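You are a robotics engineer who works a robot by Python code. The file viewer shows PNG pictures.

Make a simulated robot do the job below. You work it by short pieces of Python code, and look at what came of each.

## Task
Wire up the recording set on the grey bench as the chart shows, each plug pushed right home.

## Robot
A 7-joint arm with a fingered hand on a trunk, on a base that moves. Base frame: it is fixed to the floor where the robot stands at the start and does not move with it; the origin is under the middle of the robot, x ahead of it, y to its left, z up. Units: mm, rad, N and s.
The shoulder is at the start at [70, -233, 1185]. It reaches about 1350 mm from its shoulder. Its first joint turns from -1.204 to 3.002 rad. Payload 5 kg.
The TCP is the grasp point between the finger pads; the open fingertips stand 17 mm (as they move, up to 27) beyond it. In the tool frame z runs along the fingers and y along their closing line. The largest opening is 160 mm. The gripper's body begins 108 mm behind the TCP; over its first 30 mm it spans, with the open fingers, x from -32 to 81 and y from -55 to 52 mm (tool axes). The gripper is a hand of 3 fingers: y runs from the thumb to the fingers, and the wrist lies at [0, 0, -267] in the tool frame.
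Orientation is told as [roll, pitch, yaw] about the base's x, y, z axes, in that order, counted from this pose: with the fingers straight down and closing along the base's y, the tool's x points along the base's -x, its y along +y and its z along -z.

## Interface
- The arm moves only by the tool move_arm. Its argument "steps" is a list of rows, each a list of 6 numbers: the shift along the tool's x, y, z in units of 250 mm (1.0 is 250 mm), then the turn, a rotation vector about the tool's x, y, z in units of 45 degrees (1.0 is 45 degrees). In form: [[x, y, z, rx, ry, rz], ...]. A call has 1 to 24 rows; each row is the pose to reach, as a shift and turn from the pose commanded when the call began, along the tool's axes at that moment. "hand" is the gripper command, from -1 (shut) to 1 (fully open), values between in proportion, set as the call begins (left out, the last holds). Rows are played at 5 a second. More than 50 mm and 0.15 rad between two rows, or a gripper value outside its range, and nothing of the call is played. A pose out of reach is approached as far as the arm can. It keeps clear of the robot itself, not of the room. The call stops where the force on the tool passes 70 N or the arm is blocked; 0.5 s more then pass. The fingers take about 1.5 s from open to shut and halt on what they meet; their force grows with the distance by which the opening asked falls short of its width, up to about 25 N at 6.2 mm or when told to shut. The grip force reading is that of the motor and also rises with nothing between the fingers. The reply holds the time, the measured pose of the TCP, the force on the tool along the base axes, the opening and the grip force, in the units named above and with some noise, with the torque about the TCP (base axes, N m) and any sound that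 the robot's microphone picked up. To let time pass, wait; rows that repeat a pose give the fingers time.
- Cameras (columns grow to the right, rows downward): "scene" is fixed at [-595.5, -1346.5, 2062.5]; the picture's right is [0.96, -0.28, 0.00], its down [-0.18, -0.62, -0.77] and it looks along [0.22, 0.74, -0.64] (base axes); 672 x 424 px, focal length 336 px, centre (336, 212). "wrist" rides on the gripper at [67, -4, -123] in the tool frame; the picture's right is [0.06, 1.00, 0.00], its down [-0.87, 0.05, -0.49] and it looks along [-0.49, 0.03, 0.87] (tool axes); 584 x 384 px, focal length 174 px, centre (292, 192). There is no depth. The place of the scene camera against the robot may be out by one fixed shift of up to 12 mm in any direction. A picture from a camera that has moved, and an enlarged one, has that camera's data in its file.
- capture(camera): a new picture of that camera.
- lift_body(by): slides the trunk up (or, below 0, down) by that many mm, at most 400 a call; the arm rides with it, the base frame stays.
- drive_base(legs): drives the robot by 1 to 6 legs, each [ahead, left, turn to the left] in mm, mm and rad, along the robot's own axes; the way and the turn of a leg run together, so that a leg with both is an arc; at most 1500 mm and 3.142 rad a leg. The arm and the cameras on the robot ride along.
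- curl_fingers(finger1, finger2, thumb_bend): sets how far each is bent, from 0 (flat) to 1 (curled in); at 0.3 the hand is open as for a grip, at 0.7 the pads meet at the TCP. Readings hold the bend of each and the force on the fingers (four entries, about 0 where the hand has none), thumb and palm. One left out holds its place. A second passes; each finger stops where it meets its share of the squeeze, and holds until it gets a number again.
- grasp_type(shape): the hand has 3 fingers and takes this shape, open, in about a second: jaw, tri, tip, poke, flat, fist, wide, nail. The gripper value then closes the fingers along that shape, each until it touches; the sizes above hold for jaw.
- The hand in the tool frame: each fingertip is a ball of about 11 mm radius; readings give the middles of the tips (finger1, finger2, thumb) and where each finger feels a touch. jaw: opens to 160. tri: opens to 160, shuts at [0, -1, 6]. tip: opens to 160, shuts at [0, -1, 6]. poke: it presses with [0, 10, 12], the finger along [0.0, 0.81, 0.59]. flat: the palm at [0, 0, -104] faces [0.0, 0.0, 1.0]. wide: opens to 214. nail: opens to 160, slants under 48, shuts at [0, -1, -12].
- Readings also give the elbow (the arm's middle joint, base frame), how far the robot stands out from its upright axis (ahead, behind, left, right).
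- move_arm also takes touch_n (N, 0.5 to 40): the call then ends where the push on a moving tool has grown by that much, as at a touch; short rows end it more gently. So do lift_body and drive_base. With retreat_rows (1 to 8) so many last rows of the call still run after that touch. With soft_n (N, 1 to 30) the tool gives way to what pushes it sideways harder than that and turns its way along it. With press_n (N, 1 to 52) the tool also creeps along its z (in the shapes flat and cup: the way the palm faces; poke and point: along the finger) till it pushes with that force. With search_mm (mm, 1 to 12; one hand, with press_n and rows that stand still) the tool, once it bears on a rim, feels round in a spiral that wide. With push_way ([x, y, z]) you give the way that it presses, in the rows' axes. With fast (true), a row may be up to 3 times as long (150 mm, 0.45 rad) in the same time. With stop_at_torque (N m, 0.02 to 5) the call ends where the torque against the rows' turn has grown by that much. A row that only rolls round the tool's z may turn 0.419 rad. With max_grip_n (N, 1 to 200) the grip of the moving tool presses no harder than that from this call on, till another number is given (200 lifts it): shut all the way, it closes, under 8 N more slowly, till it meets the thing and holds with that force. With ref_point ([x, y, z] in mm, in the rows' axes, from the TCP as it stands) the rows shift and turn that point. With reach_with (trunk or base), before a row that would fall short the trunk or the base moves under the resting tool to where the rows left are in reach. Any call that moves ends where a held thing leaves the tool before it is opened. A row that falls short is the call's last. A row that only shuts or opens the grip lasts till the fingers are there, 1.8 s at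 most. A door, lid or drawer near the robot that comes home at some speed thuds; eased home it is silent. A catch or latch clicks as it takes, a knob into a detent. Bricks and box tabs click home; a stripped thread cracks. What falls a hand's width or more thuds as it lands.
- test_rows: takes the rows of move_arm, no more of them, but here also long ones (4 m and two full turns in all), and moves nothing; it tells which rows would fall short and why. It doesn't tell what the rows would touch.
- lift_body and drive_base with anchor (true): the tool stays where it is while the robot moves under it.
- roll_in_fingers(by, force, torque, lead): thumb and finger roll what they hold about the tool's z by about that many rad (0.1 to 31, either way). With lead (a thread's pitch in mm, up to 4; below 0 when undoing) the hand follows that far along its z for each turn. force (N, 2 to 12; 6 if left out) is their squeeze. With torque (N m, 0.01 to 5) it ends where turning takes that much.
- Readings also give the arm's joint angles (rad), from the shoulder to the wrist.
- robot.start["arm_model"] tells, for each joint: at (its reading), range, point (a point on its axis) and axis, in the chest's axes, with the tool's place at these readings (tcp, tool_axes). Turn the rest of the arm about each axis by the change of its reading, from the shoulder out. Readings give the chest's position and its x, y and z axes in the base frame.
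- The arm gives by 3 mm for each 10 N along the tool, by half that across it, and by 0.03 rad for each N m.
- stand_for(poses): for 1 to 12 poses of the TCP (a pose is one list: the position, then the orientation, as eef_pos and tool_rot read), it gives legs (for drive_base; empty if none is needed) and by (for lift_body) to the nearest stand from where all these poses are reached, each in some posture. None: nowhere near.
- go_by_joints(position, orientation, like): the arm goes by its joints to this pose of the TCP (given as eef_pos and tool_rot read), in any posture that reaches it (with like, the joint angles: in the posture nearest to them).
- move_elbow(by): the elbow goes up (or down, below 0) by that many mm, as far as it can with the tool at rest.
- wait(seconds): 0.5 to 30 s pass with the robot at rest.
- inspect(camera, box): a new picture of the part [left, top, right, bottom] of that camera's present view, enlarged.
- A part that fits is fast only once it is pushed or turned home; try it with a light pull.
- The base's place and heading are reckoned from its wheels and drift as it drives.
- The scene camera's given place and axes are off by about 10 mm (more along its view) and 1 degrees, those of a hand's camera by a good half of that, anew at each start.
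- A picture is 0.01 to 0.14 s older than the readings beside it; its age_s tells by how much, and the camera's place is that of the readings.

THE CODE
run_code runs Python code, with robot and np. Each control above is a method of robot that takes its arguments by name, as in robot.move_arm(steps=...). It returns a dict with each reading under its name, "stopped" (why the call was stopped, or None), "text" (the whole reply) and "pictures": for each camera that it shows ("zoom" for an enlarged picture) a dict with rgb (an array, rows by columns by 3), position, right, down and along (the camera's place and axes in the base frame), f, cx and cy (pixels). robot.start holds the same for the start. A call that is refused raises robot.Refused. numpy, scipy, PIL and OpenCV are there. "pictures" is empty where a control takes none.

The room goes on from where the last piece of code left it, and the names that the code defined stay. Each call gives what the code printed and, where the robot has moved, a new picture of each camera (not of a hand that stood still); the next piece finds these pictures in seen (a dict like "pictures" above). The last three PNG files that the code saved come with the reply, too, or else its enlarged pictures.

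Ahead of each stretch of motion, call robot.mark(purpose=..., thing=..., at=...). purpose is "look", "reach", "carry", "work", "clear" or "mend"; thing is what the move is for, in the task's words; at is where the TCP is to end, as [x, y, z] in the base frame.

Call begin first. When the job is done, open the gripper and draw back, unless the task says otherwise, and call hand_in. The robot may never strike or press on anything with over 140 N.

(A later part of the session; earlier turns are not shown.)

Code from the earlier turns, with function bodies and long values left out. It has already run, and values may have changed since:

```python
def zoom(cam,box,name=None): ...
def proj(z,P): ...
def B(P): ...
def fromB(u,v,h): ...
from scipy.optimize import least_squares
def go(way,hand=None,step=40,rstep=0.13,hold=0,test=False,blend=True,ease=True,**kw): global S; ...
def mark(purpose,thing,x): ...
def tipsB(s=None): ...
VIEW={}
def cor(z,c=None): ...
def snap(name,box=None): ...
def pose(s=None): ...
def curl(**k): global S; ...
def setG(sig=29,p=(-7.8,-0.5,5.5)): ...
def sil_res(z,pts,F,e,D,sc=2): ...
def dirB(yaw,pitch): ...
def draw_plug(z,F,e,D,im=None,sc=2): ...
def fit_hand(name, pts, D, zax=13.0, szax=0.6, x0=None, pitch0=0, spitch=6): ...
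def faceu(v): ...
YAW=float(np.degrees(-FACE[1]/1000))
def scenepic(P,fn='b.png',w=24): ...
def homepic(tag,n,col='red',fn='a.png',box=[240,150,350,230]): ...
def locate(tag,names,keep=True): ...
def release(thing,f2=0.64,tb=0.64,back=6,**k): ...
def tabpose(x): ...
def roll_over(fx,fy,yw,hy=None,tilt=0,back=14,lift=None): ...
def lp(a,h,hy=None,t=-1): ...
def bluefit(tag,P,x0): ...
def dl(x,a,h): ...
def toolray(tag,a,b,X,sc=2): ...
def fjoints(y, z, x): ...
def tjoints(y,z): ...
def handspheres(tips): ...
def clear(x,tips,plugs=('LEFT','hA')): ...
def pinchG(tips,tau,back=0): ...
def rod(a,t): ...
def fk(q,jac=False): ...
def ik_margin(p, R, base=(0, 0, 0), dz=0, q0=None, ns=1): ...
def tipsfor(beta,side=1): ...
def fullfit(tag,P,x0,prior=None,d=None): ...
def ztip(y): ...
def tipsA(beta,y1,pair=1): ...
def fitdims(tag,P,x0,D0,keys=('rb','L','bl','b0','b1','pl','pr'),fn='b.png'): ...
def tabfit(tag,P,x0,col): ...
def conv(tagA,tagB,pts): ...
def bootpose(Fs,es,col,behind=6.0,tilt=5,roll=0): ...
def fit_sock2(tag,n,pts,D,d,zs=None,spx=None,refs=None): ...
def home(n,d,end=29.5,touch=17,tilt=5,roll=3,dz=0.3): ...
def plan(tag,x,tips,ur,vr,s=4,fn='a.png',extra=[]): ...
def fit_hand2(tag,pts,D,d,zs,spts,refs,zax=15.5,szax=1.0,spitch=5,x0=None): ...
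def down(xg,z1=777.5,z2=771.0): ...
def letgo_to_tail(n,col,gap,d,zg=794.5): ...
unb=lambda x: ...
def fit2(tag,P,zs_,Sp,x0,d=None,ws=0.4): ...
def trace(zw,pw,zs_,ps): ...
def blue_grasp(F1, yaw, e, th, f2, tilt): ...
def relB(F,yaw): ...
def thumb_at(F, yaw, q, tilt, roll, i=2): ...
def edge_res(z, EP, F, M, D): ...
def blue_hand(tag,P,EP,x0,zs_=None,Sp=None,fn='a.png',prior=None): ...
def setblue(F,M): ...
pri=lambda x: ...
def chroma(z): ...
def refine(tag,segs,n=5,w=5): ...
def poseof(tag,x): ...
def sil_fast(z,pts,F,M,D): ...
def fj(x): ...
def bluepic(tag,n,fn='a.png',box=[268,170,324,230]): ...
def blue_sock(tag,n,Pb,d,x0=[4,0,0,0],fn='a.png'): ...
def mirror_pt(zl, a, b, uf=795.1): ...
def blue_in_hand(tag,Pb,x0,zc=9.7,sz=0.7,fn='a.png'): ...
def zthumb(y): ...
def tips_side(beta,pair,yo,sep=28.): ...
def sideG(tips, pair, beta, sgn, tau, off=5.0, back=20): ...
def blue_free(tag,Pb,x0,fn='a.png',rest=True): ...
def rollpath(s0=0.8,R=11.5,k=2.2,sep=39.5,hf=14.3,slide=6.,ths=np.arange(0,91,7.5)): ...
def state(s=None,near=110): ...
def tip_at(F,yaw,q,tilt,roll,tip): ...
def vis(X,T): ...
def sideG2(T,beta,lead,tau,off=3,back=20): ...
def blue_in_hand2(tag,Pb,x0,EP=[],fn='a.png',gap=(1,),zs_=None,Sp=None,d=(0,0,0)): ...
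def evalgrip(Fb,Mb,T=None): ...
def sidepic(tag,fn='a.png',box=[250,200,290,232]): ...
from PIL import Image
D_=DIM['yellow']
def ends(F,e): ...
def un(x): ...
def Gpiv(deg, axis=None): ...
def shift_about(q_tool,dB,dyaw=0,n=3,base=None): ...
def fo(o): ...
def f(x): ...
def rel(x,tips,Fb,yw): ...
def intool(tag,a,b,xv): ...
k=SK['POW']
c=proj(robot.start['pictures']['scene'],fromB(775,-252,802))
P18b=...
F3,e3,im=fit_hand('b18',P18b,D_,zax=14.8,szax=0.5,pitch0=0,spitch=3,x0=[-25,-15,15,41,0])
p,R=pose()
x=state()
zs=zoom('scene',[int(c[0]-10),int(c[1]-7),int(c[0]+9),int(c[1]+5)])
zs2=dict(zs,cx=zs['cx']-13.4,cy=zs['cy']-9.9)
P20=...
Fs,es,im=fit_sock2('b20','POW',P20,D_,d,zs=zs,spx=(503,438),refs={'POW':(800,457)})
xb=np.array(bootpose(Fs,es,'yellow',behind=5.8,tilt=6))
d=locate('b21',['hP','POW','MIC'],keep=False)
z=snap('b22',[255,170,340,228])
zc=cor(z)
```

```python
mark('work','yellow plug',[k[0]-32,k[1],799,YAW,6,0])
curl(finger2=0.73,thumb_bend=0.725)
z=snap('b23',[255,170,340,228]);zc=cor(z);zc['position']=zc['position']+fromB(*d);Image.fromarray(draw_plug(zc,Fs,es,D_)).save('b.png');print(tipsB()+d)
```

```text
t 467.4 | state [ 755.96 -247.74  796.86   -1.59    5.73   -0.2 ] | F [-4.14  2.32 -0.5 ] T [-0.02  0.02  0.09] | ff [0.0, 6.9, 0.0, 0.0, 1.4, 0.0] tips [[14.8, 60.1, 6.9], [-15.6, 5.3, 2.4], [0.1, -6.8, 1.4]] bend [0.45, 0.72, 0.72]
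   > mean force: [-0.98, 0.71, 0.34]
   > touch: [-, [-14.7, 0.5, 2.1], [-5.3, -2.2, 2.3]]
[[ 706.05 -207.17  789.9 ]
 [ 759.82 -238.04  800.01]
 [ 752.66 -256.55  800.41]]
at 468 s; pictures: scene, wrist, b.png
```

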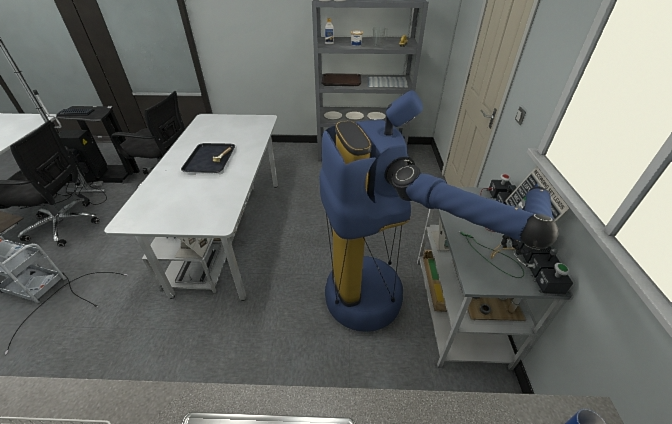

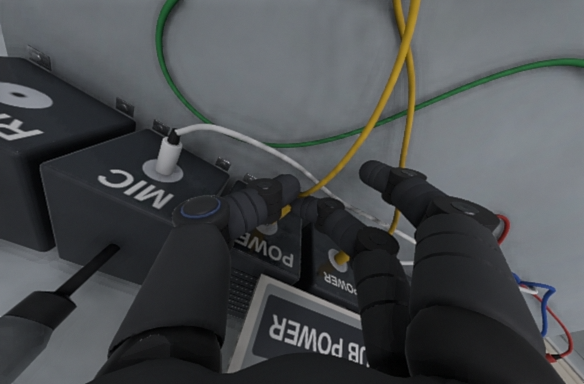

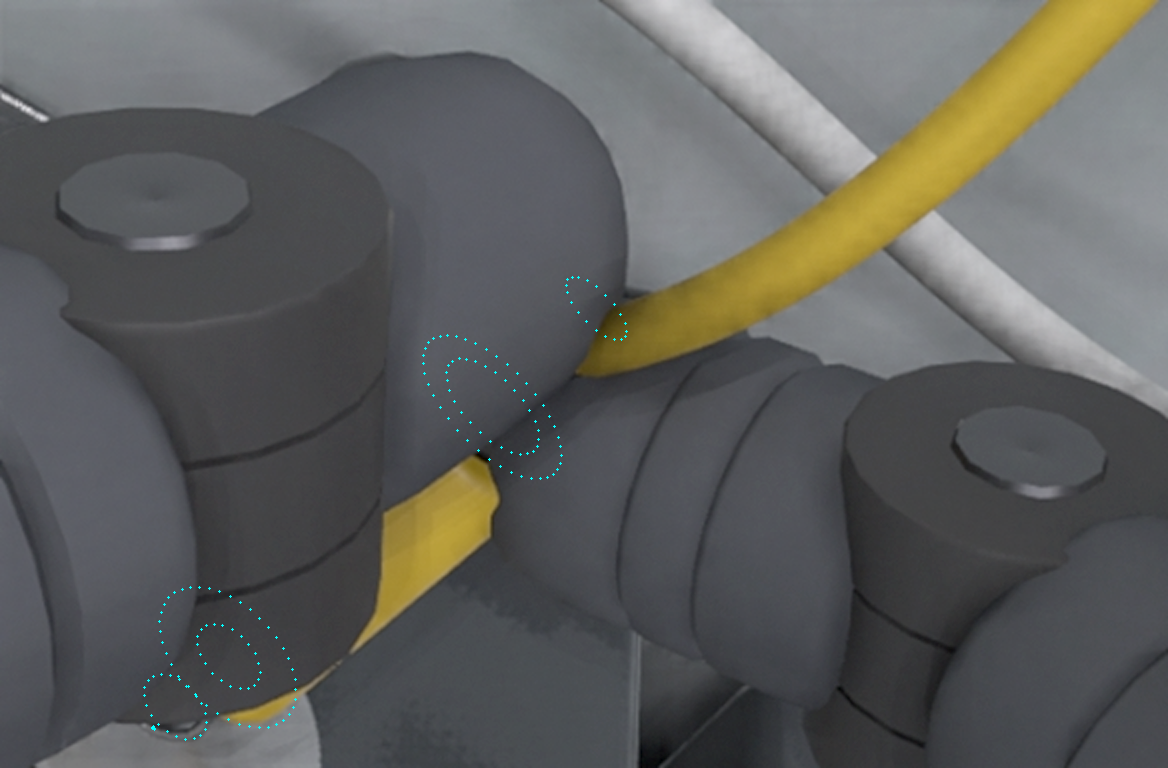

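```python
print(clear([765,k[1],799.5,5,7,0],[[15,60,6],[-15,10,4],[0,-9,3]],plugs=('hP','MIC')))
x=state()
go([[x[0]+1.5,x[1]-2.2,x[2]+0.8,1.5,6.3,0],[x[0]+3.5,x[1]-3.6,x[2]+1.5,4.5,7,0]],step=1.5,rstep=0.04,ease=False,blend=False,touch_n=10)
d=locate('b24',['hP','POW','MIC'],keep=False)
homepic('b25','POW',col='yellow',box=[250,170,335,232]);print(tipsB()+d)
```

```text
{'table': (22.2, 'f10'), 'box': (2.0, 'th1'), 'hP': (39.4, 'f21'), 'MIC': (46.4, 'th1'), 'chart': (42.9, 'f21')}
t 469.3 | state [ 754.88 -248.4   800.68    2.79    6.73   -0.03] | F [-4.49  0.52 -1.2 ] T [0.01 0.01 0.08] | ff [0.0, 6.9, 0.0, 0.0, 1.2, 0.0] tips [[14.8, 60.1, 6.9], [-15.1, 0.5, -0.2], [0.3, -13.0, 0.8]] bend [0.45, 0.75, 0.66]
   > touch: [-, [-15.2, -4.4, -0.7], [-5.9, -8.6, -2.1]]
   > stopped in row 4: the force on the tool changed by as much as was asked; the commanded pose now lies on the row's line, as far along as the tool got
   hP offset v,z [0.56 1.38] cover 0.86
   POW offset v,z [0.68 1.19] cover 0.47
   MIC offset v,z [0.47 1.22] cover 0.86
pose correction [-0.01 -0.52 -1.19] res(sig) [-0.17 -0.51 -0.34 -0.18  0.23  0.1 ] => ref [ 754.87 -248.92  799.49]
[[ 701.63 -212.37  791.49]
 [ 759.51 -243.29  805.3 ]
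 [ 755.07 -263.24  803.67]]
at 469 s; pictures: scene, wrist, a.png
```

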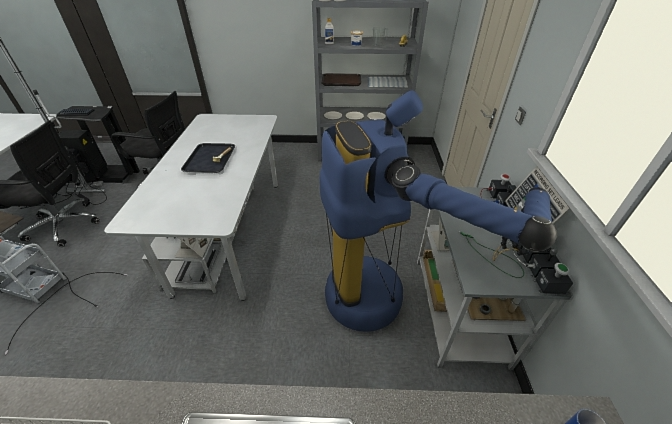

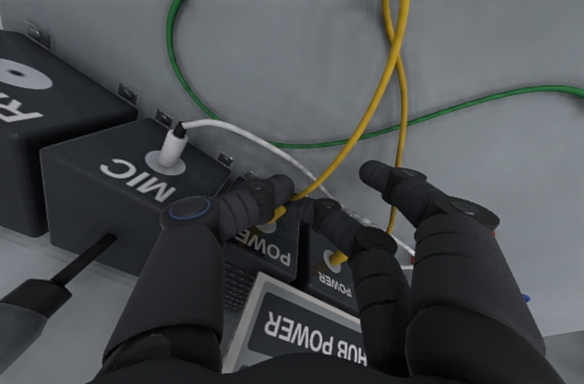

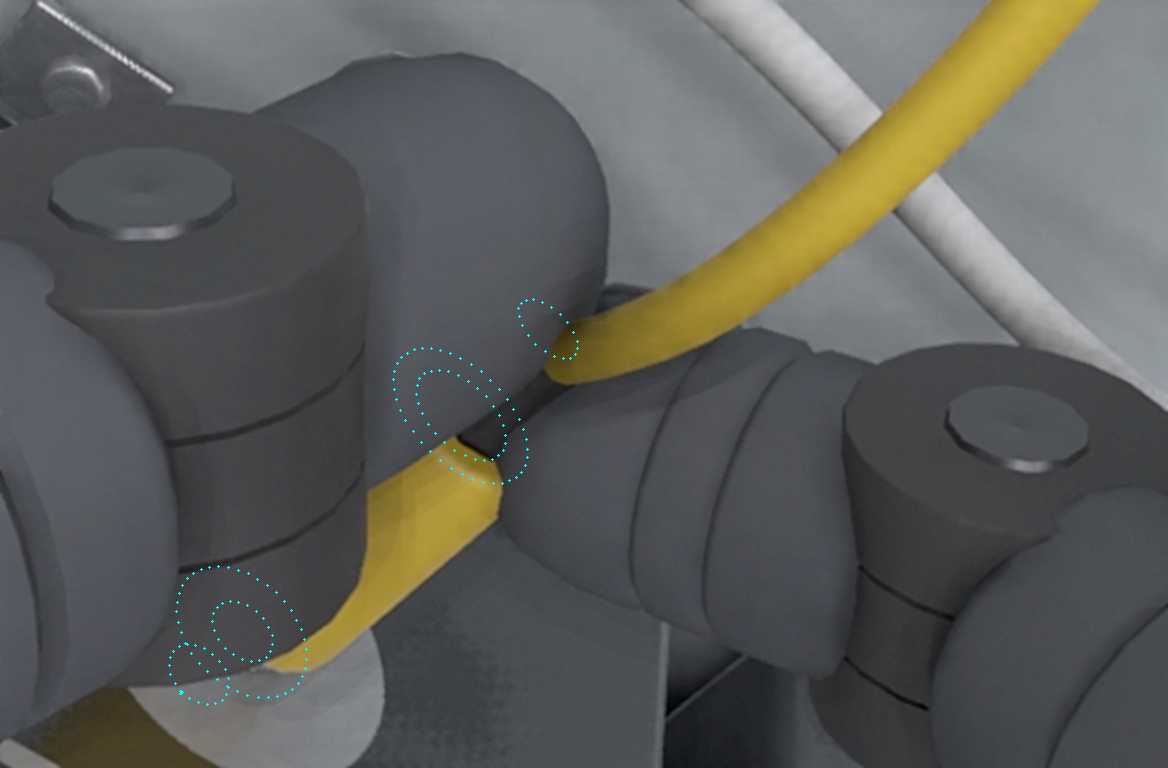

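```python
zs=zoom('scene',[int(c[0]-10),int(c[1]-7),int(c[0]+9),int(c[1]+5)]);zs2=dict(zs,cx=zs['cx']-13.4,cy=zs['cy']-9.9)
Image.fromarray(draw_plug(zs2,fromB(*k),dirB(YAW,0),D_)).save('b.png')
P25b={'body':[(495,522),(440,568),(380,617),(320,668),(295,673),(268,668)]}
zc=cor(VIEW['b25']);zc['position']=zc['position']+fromB(*d)
K=fromB(*k)
def un2(x):
    e=dirB(YAW+x[1],x[2]);return K-e*x[0],e
def f(x):
    F,e=un2(x);a=np.cross(e,[0,0,1.]);a/=np.linalg.norm(a);b=np.cross(a,e)
    ring=np.array([proj(zc,F-e*D_['L']+D_['b0']*(a*np.cos(t)+b*np.sin(t)))*2 for t in np.linspace(0,2*np.pi,720) if np.sin(t)>0.2])
    return np.r_[sil_res(zc,P25b,F,e,D_)/0.15,[np.linalg.norm(ring-q,axis=1).min()/3 for q in ((460,438),(490,456))],x[2]/8]
s=least_squares(f,[3,0,-3],jac='3-point',diff_step=2e-2);print(s.x,s.fun.round(1))
Fs,es=un2(s.x);Image.fromarray(draw_plug(zc,Fs,es,D_)).save('a.png')
```

```text
[ 4.02 -0.44 -6.03] [-0.1  0.2  0.2  1.2  0.  -0.3  0.9  0.9 -0.8]
at 469 s; pictures: b.png, a.png
```

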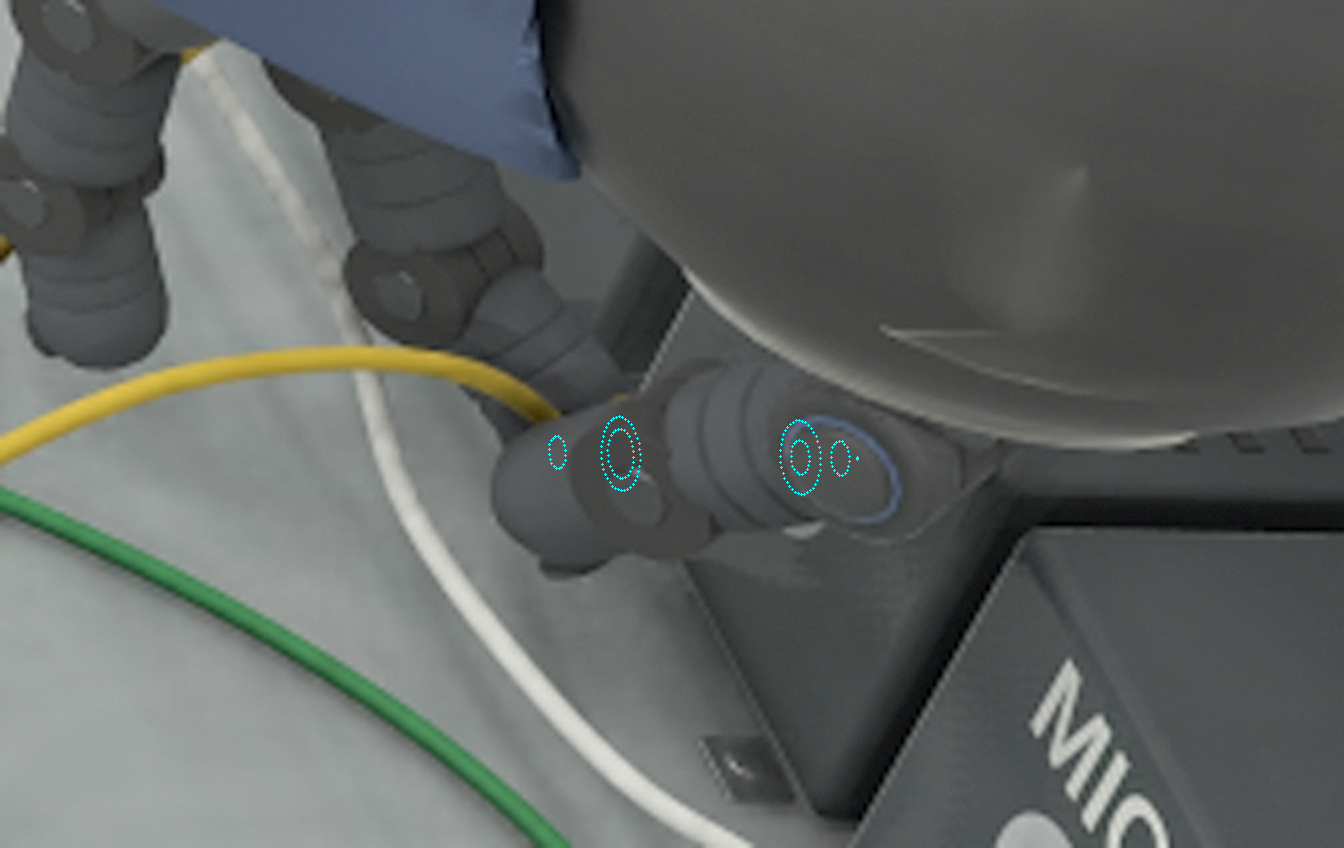

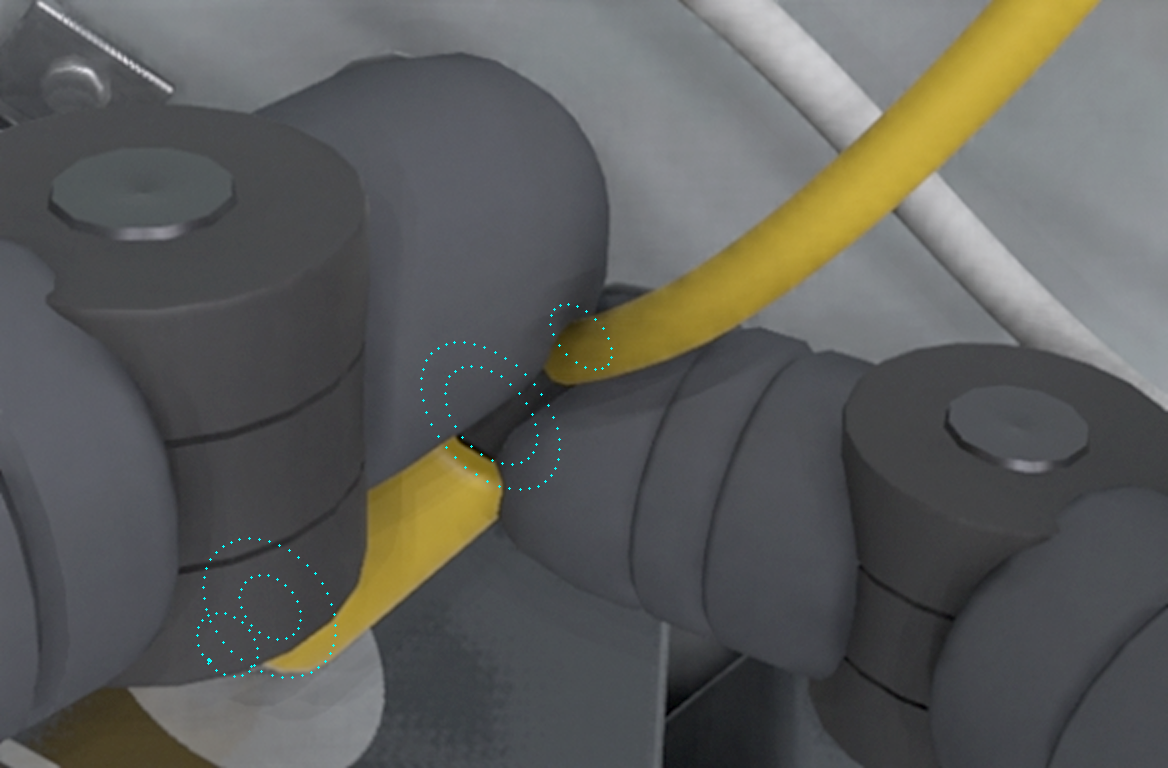

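```python
x=state()
go([[x[0]+1.5,x[1]-0.5,x[2]-2.2,3,6.7,0],[x[0]+5,x[1]-2,x[2]-2.2,3,6.7,0],[x[0]+12.5,x[1]-2.5,x[2]-1.8,3,6.7,0]],step=1.8,ease=False,blend=False,touch_n=17)
d=locate('b26',['hP','POW','MIC'],keep=False)
homepic('b27','POW',col='yellow',box=[250,170,335,232]);print(tipsB()+d)
```

```text
t 471.4 | state [ 766.17 -252.4   796.72    2.67    6.66   -0.13] | F [-6.89 -0.49 -0.4 ] T [-0.03  0.    0.01] | ff [0.0, 6.3, 0.0, 0.0, 5.3, 0.0] tips [[14.8, 60.1, 6.9], [-15.3, 8.6, 4.2], [-0.1, -12.3, -0.1]] bend [0.45, 0.71, 0.66]
   > touch: [-, [-11.1, 2.1, -1.0], [-6.3, -6.6, -2.7]]
   hP offset v,z [ 1.02 -1.44] cover 0.69
   POW offset v,z [ 0.39 -1.3 ] cover 0.44
   MIC offset v,z [-1.35 -0.91] cover 0.75
pose correction [ 1.13  0.7  -0.28] res(sig) [-0.08  0.58 -1.2  -0.19  0.78  0.21] => ref [ 767.3  -251.7   796.44]
[[ 714.13 -215.05  788.43]
 [ 767.94 -239.35  797.35]
 [ 767.29 -265.21  801.53]]
at 471 s; pictures: scene, wrist, a.png
```

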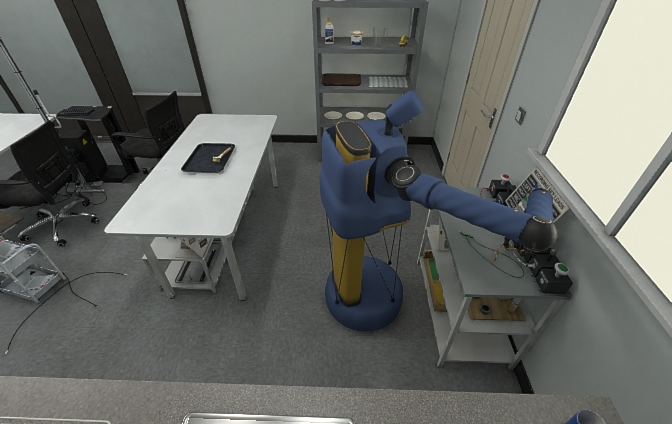

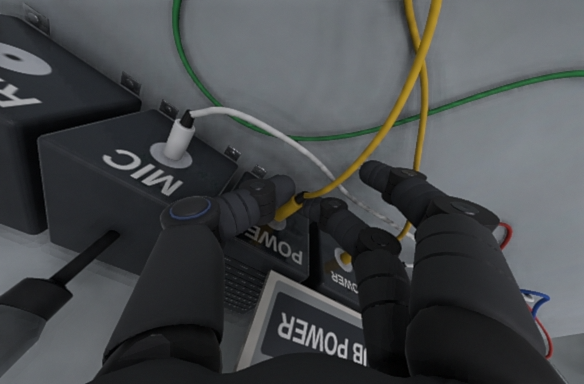

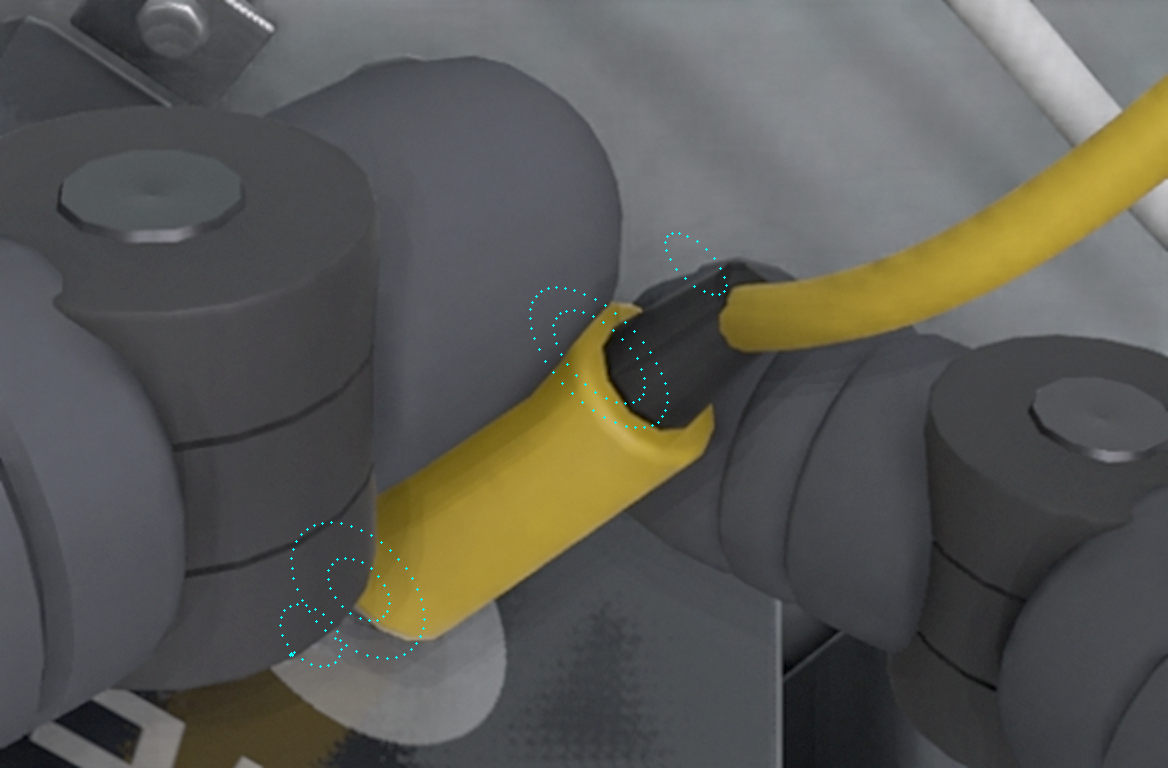

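```python
x=state();mark('mend','yellow plug',[758,k[1],799.5,1,6,0])
go([[x[0]-3.5,x[1],x[2]-0.3,x[3],x[4],0]],step=4,ease=False)
curl(finger2=0.65,thumb_bend=0.66)
d=locate('b28',['hP','POW','MIC'],keep=False)
homepic('b29','POW',col='yellow',box=[250,170,335,232]);print(tipsB()+d)
zs=zoom('scene',[int(c[0]-10),int(c[1]-7),int(c[0]+9),int(c[1]+5)]);zs2=dict(zs,cx=zs['cx']-13.4,cy=zs['cy']-9.9)
Image.fromarray(draw_plug(zs2,fromB(*k),dirB(YAW,0),D_)).save('b.png')
```

```text
t 472.0 | state [ 766.63 -251.35  796.21    2.67    6.78   -0.08] | F [-0.37  2.09  0.2 ] T [-0.06  0.04  0.04] | ff [0.0, 8.3, 0.1, 0.0, 3.4, 0.0] tips [[14.8, 60.1, 6.9], [-14.7, 5.8, 4.3], [-0.1, -13.6, 0.8]] bend [0.45, 0.72, 0.66]
   > touch: [-, [-13.3, 1.6, -0.9], [-5.6, -7.1, -2.7]]
t 472.8 | state [ 765.52 -251.29  797.7     2.47    6.81   -0.02] | F [-0.09  0.6  -0.1 ] T [ 0.01 -0.01  0.  ] | ff [0.0, 0.1, 0.0, 0.0, 0.0, 0.1] tips [[14.8, 60.1, 6.9], [-14.8, 20.8, 5.9], [-0.6, -21.0, 5.2]] bend [0.45, 0.65, 0.66]
   > mean force: [0.13, 0.49, 0.07]
   hP offset v,z [0.53 0.21] cover 0.86
   POW offset v,z [ 0.61 -0.05] cover 0.61
   MIC offset v,z [ 0.03 -0.17] cover 0.86
pose correction [ 0.31 -0.26 -0.33] res(sig) [ 0.19 -0.43 -0.41 -0.21 -0.03  0.42] => ref [ 765.84 -251.55  797.37]
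[[ 712.82 -214.7   789.31]
 [ 759.28 -229.55  795.79]
 [ 771.81 -271.84  797.78]]
at 473 s; pictures: scene, wrist, a.png, b.png
```

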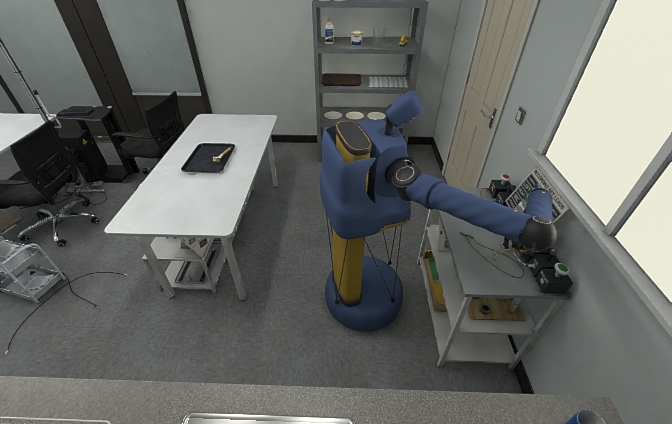

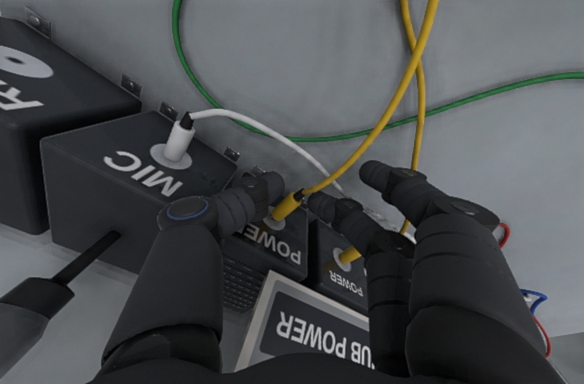

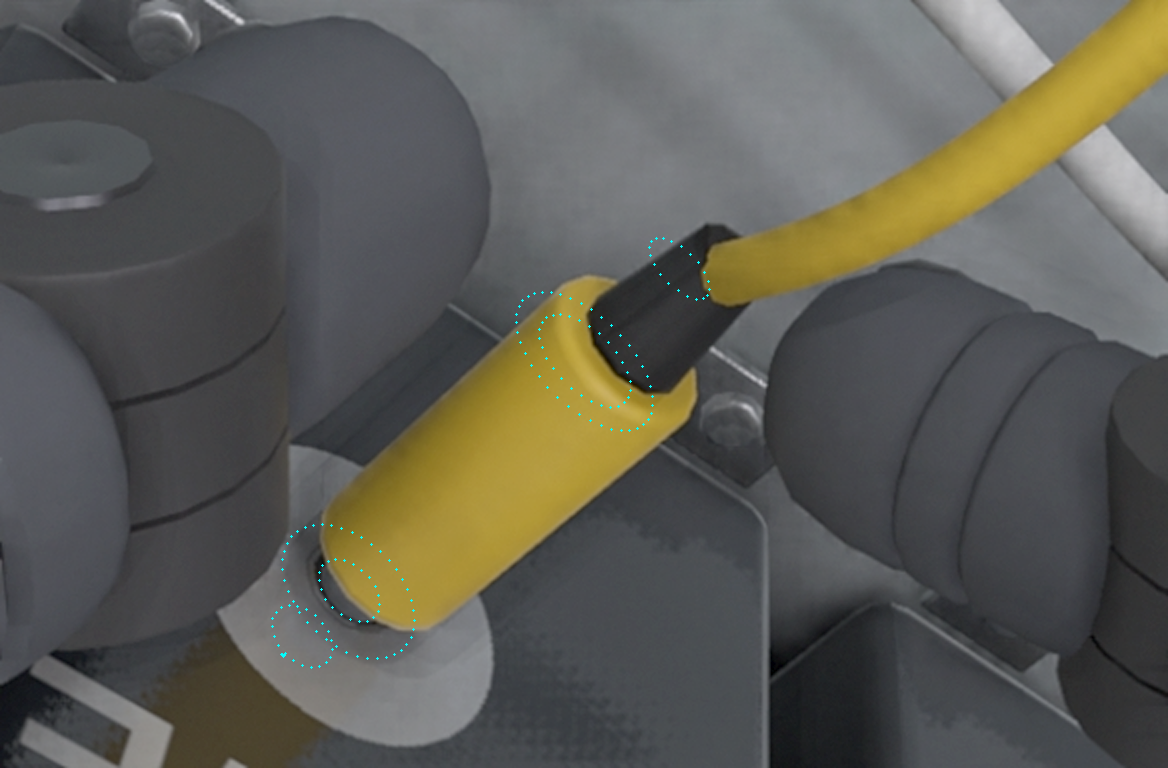

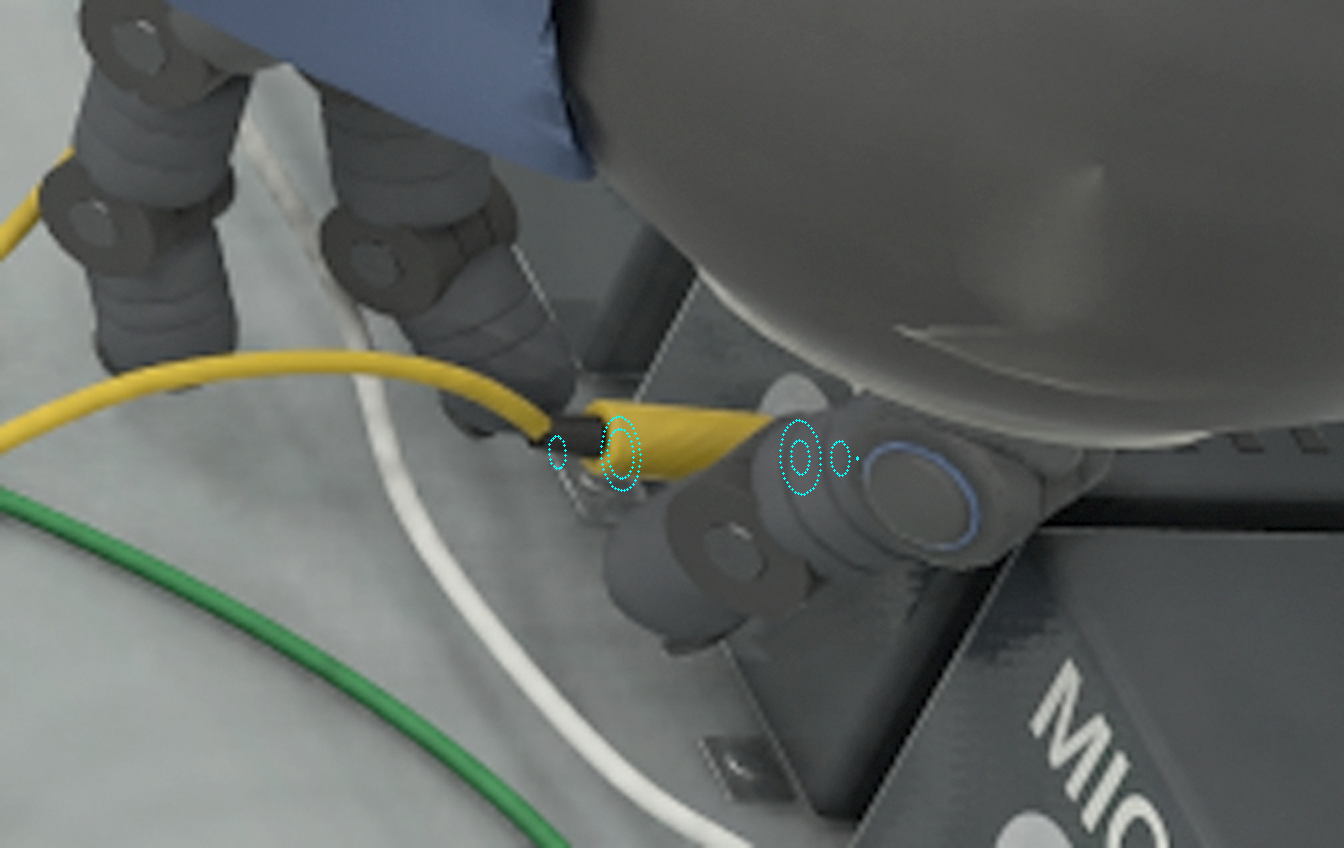

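```python
P29b={'body':[(325,515),(400,440),(490,352),(565,284),(592,275),(696,385),(690,418),(620,474),(530,548),(440,622),(410,630),(365,614),(325,550)],'boot':[(708,224),(660,254),(610,286),(742,308),(712,343),(680,380)]}
Fs,es,im=fit_sock2('b29','POW',P29b,D_,d,zs=zs,spx=(535,434),refs={'POW':(800,457)});Image.fromarray(im).save('a.png')
xb=np.array(bootpose(Fs,es,'yellow',behind=6.3,tilt=6));print(xb)
xb[1]-=1.0;xb[2]-=1.8;xb[3]=1
go([xb],step=4,hold=1)
d=locate('b30',['hP','POW','MIC'],keep=False)
z=snap('b31',[255,170,340,228]);zc=cor(z);zc['position']=zc['position']+fromB(*d);Image.fromarray(draw_plug(zc,Fs,es,D_)).save('b.png');print(tipsB()+d)
```

```text
gap,yaw,pitch [ 4.59 -1.06 -4.1 ] res [-0.3 -1.2  0.8  0.7  1.   0.9  2.3  1.2  1.4  1.6  1.6  1.7 -0.3  1.
  1.2  1.3 -0.1  0.1  0.1 -0.4 -1.   0.4]
[ 757.21 -250.97  804.08    0.29    6.      0.  ]
t 474.0 | state [ 756.82 -251.05  800.78    1.21    5.83    0.19] | F [0.06 0.44 0.1 ] T [-0.01  0.01  0.04] | ff [0.1, 0.0, 0.0, 0.0, 0.1, 0.0] tips [[14.8, 60.1, 6.9], [-14.9, 19.7, 6.2], [0.0, -20.3, 5.4]] bend [0.45, 0.65, 0.66]
   hP offset v,z [ 1.76 -1.01] cover 0.75
   POW offset v,z [ 1.48 -1.2 ] cover 0.58
   MIC offset v,z [ 0.42 -1.33] cover 0.86
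pose correction [ 0.81 -0.83  0.25] res(sig) [ 0.1  -0.24 -0.61 -0.24 -0.18  0.45] => ref [ 757.63 -251.88  801.04]
[[ 705.3  -213.85  793.99]
 [ 752.26 -230.59  799.4 ]
 [ 762.3  -272.06  801.  ]]
at 474 s; pictures: scene, wrist, a.png, b.png
```

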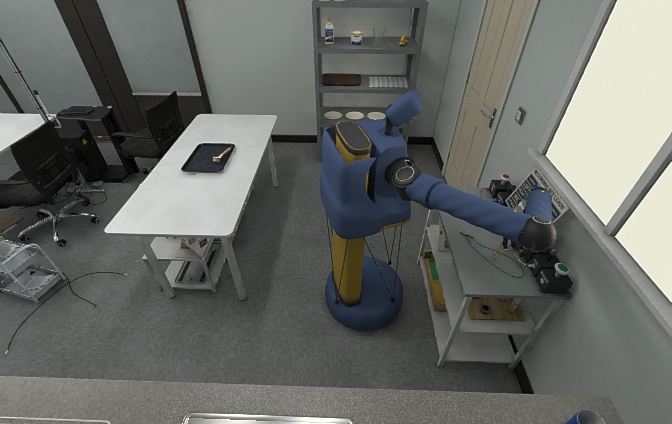

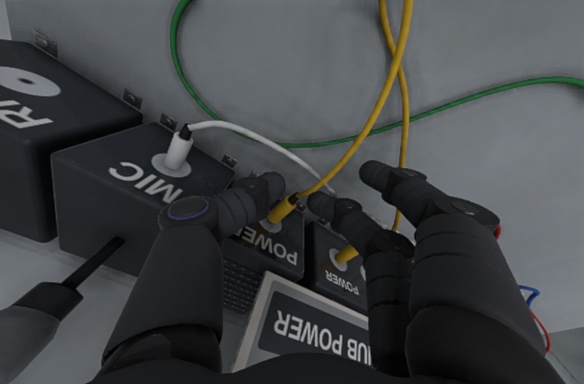

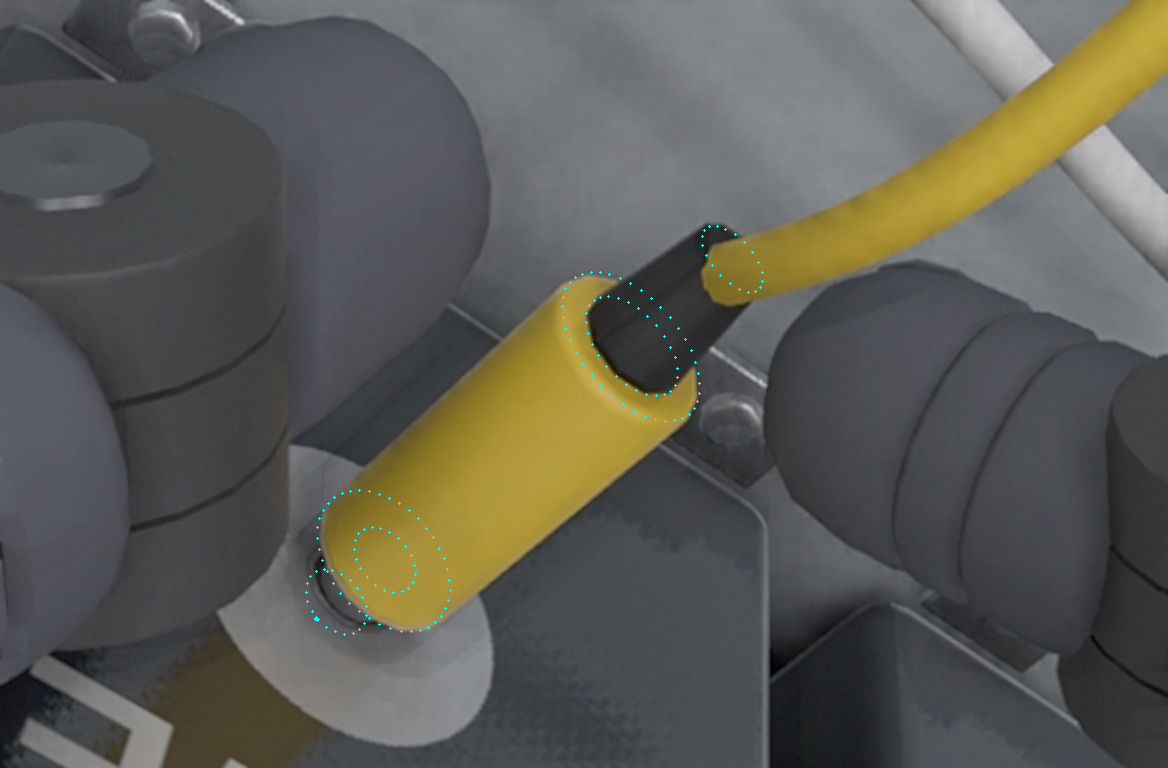

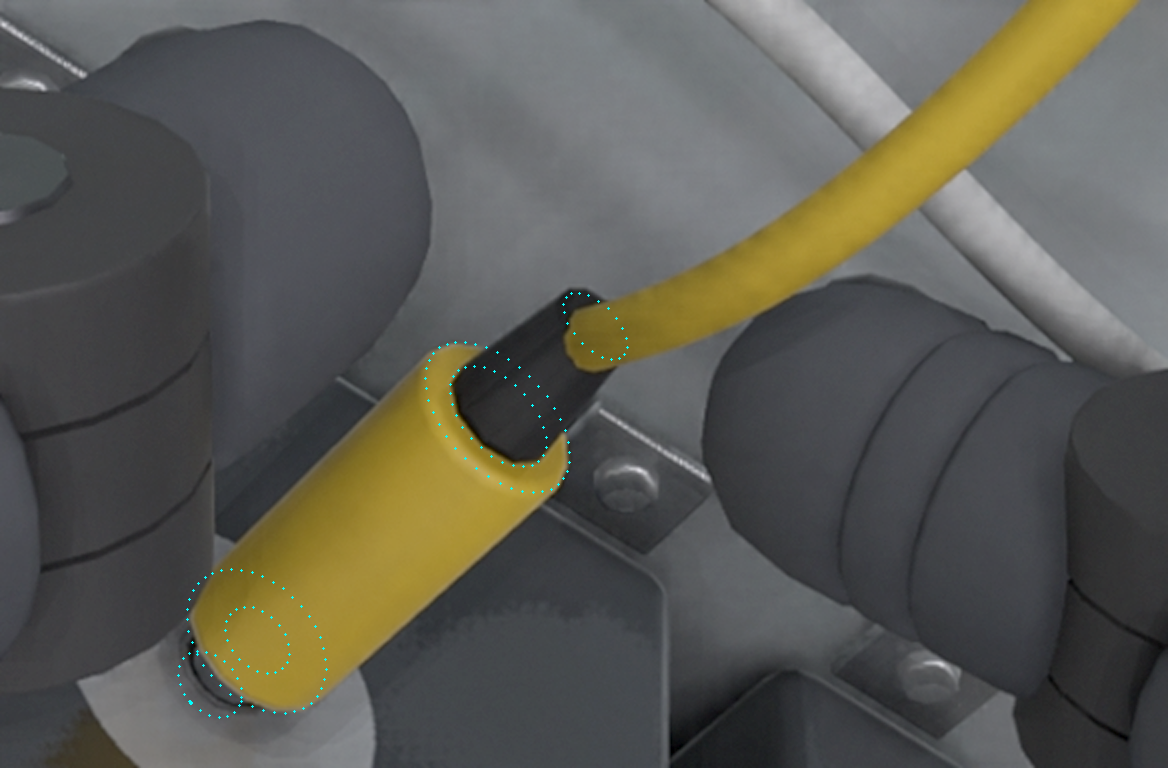

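```python
mark('work','yellow plug',[k[0]-32,k[1],800,YAW,6,0])
curl(finger2=0.73,thumb_bend=0.725)
z=snap('b32',[255,170,340,228]);zc=cor(z);zc['position']=zc['position']+fromB(*d);Image.fromarray(draw_plug(zc,Fs,es,D_)).save('b.png');print(tipsB()+d)
```

```text
t 475.0 | state [ 756.38 -250.82  800.68    1.3     5.82    0.2 ] | F [-2.28  0.51  0.7 ] T [-0.05 -0.01  0.06] | ff [0.0, 9.6, 0.0, 0.1, 7.7, 0.0] tips [[14.8, 60.1, 6.9], [-14.9, 9.5, 4.6], [0.2, -8.0, 4.2]] bend [0.45, 0.71, 0.71]
   > mean force: [-0.38, 0.35, 0.23]
   > touch: [-, [-13.1, 1.9, 3.1], [-7.0, -2.1, 2.2]]
[[ 704.8  -213.71  793.9 ]
 [ 757.35 -238.81  801.42]
 [ 754.71 -261.78  801.42]]
at 475 s; pictures: scene, wrist, b.png
```

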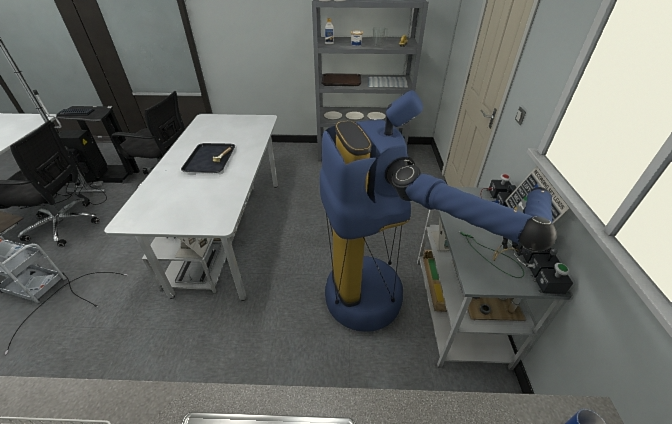

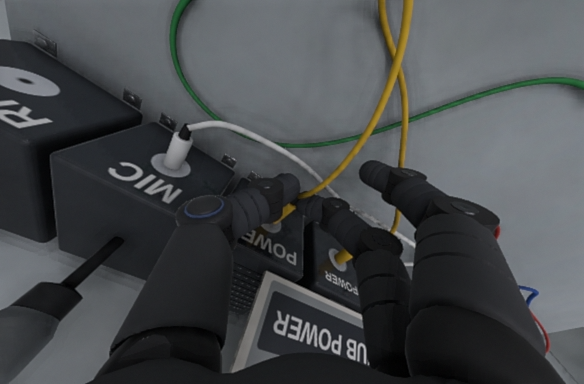

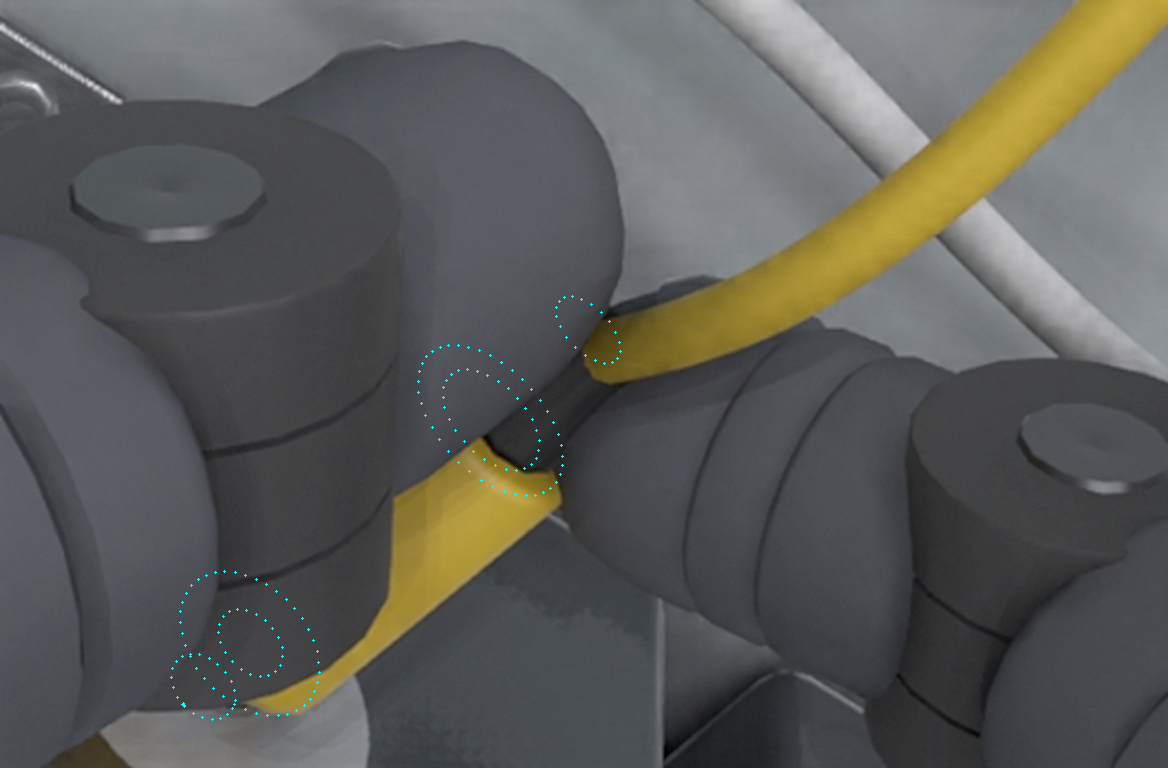

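```python
x=state()
go([[x[0]+2,x[1]-0.6,x[2]-0.5,1.3,5.9,0],[x[0]+11,x[1]-1.0,x[2]-0.5,1.3,5.9,0]],step=2,ease=False,blend=False,touch_n=18)
d=locate('b33',['hP','POW','MIC'],keep=False)
homepic('b34','POW',col='yellow',box=[250,170,335,232]);print(tipsB()+d)
```

```text
t 476.7 | state [ 765.47 -253.96  799.52    1.62    5.72    0.17] | F [-12.36   3.92   0.6 ] T [-0.01  0.02  0.17] | ff [0.0, 9.5, 0.0, 0.0, 1.7, 0.0] tips [[14.8, 60.1, 6.9], [-15.2, 11.5, 5.0], [0.0, -13.0, 4.9]] bend [0.45, 0.7, 0.69]
   > touch: [-, [-14.9, 3.8, 3.3], [-9.1, -7.7, 2.7]]
   > heard: snap
   hP offset v,z [-0.8   0.73] cover 0.86
   POW offset v,z [-0.21  0.41] cover 0.47
   MIC offset v,z [0.22 0.33] cover 0.86
pose correction [-0.42 -0.04  0.05] res(sig) [ 0.38 -0.42  0.08  0.1  -0.25  0.16] => ref [ 765.06 -254.    799.56]
[[ 712.44 -216.36  792.61]
 [ 764.29 -239.34  799.57]
 [ 765.69 -268.13  799.65]]
at 477 s; pictures: scene, wrist, a.png
```

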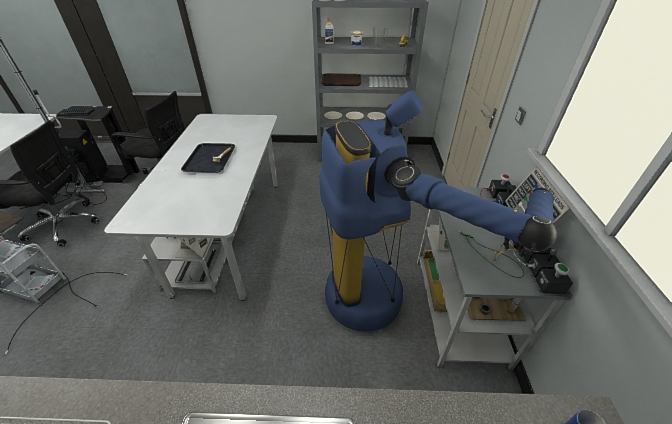

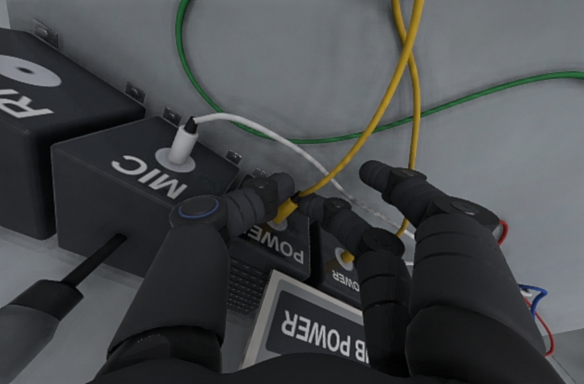

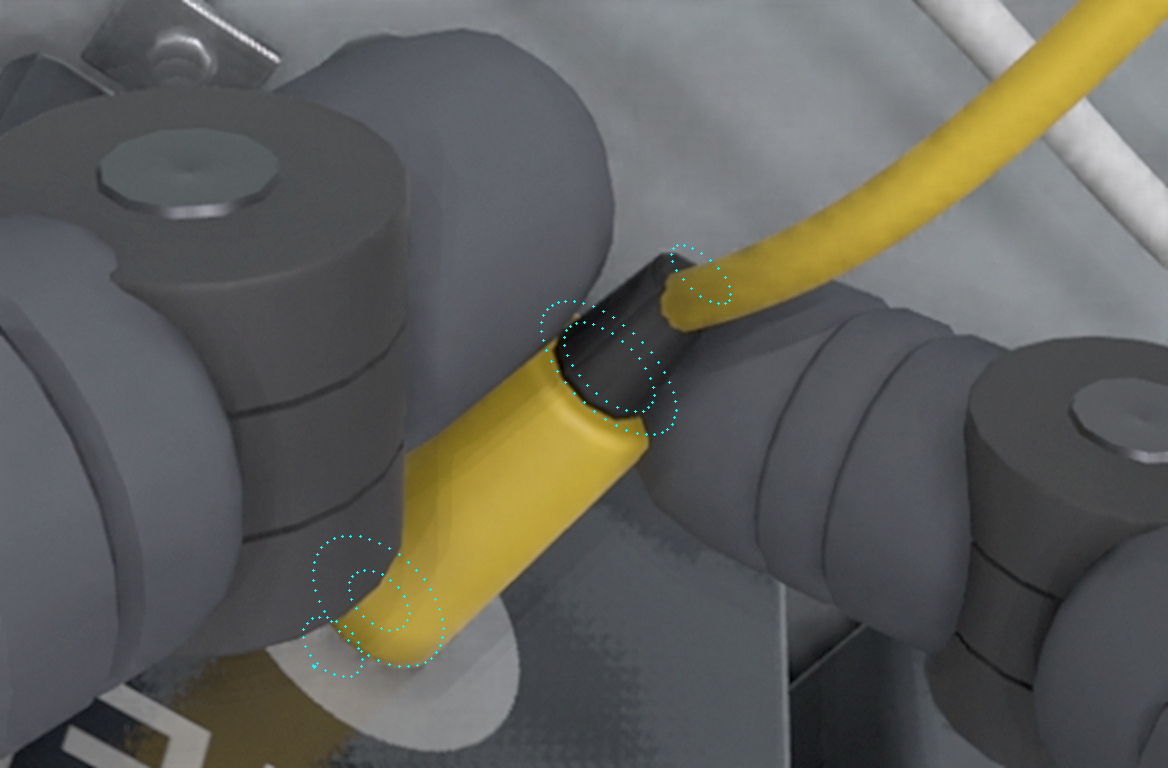

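```python
release('yellow plug',f2=0.65,tb=0.65,back=6)
homepic('b35','POW',col='yellow',box=[250,170,335,232])
zs=scenepic([640,-230,770],'b.png',w=52)
```

```text
t 477.2 | state [ 761.54 -252.7   799.29    1.54    5.78    0.16] | F [-3.15  3.8  -0.4 ] T [-0.05  0.06  0.12] | ff [0.0, 6.9, 0.0, 0.0, 1.6, 0.0] tips [[14.8, 60.1, 6.9], [-14.5, 7.0, 4.0], [0.2, -14.0, 4.7]] bend [0.45, 0.72, 0.69]
   > touch: [-, [-15.7, -0.8, 3.5], [-9.4, -10.2, 3.3]]
t 478.3 | state [ 761.04 -252.91  802.55    1.28    5.93    0.12] | F [ 0.38 -0.51 -0.9 ] T [0.03 0.01 0.  ] | ff [0.1, 0.1, 0.1, 0.0, 0.0, 0.1] tips [[14.8, 60.1, 6.9], [-14.6, 21.0, 5.5], [0.1, -22.1, 5.6]] bend [0.45, 0.65, 0.65]
   > mean force: [-0.84, 1.08, -0.03]
at 478 s; pictures: scene, wrist, a.png, b.png
```

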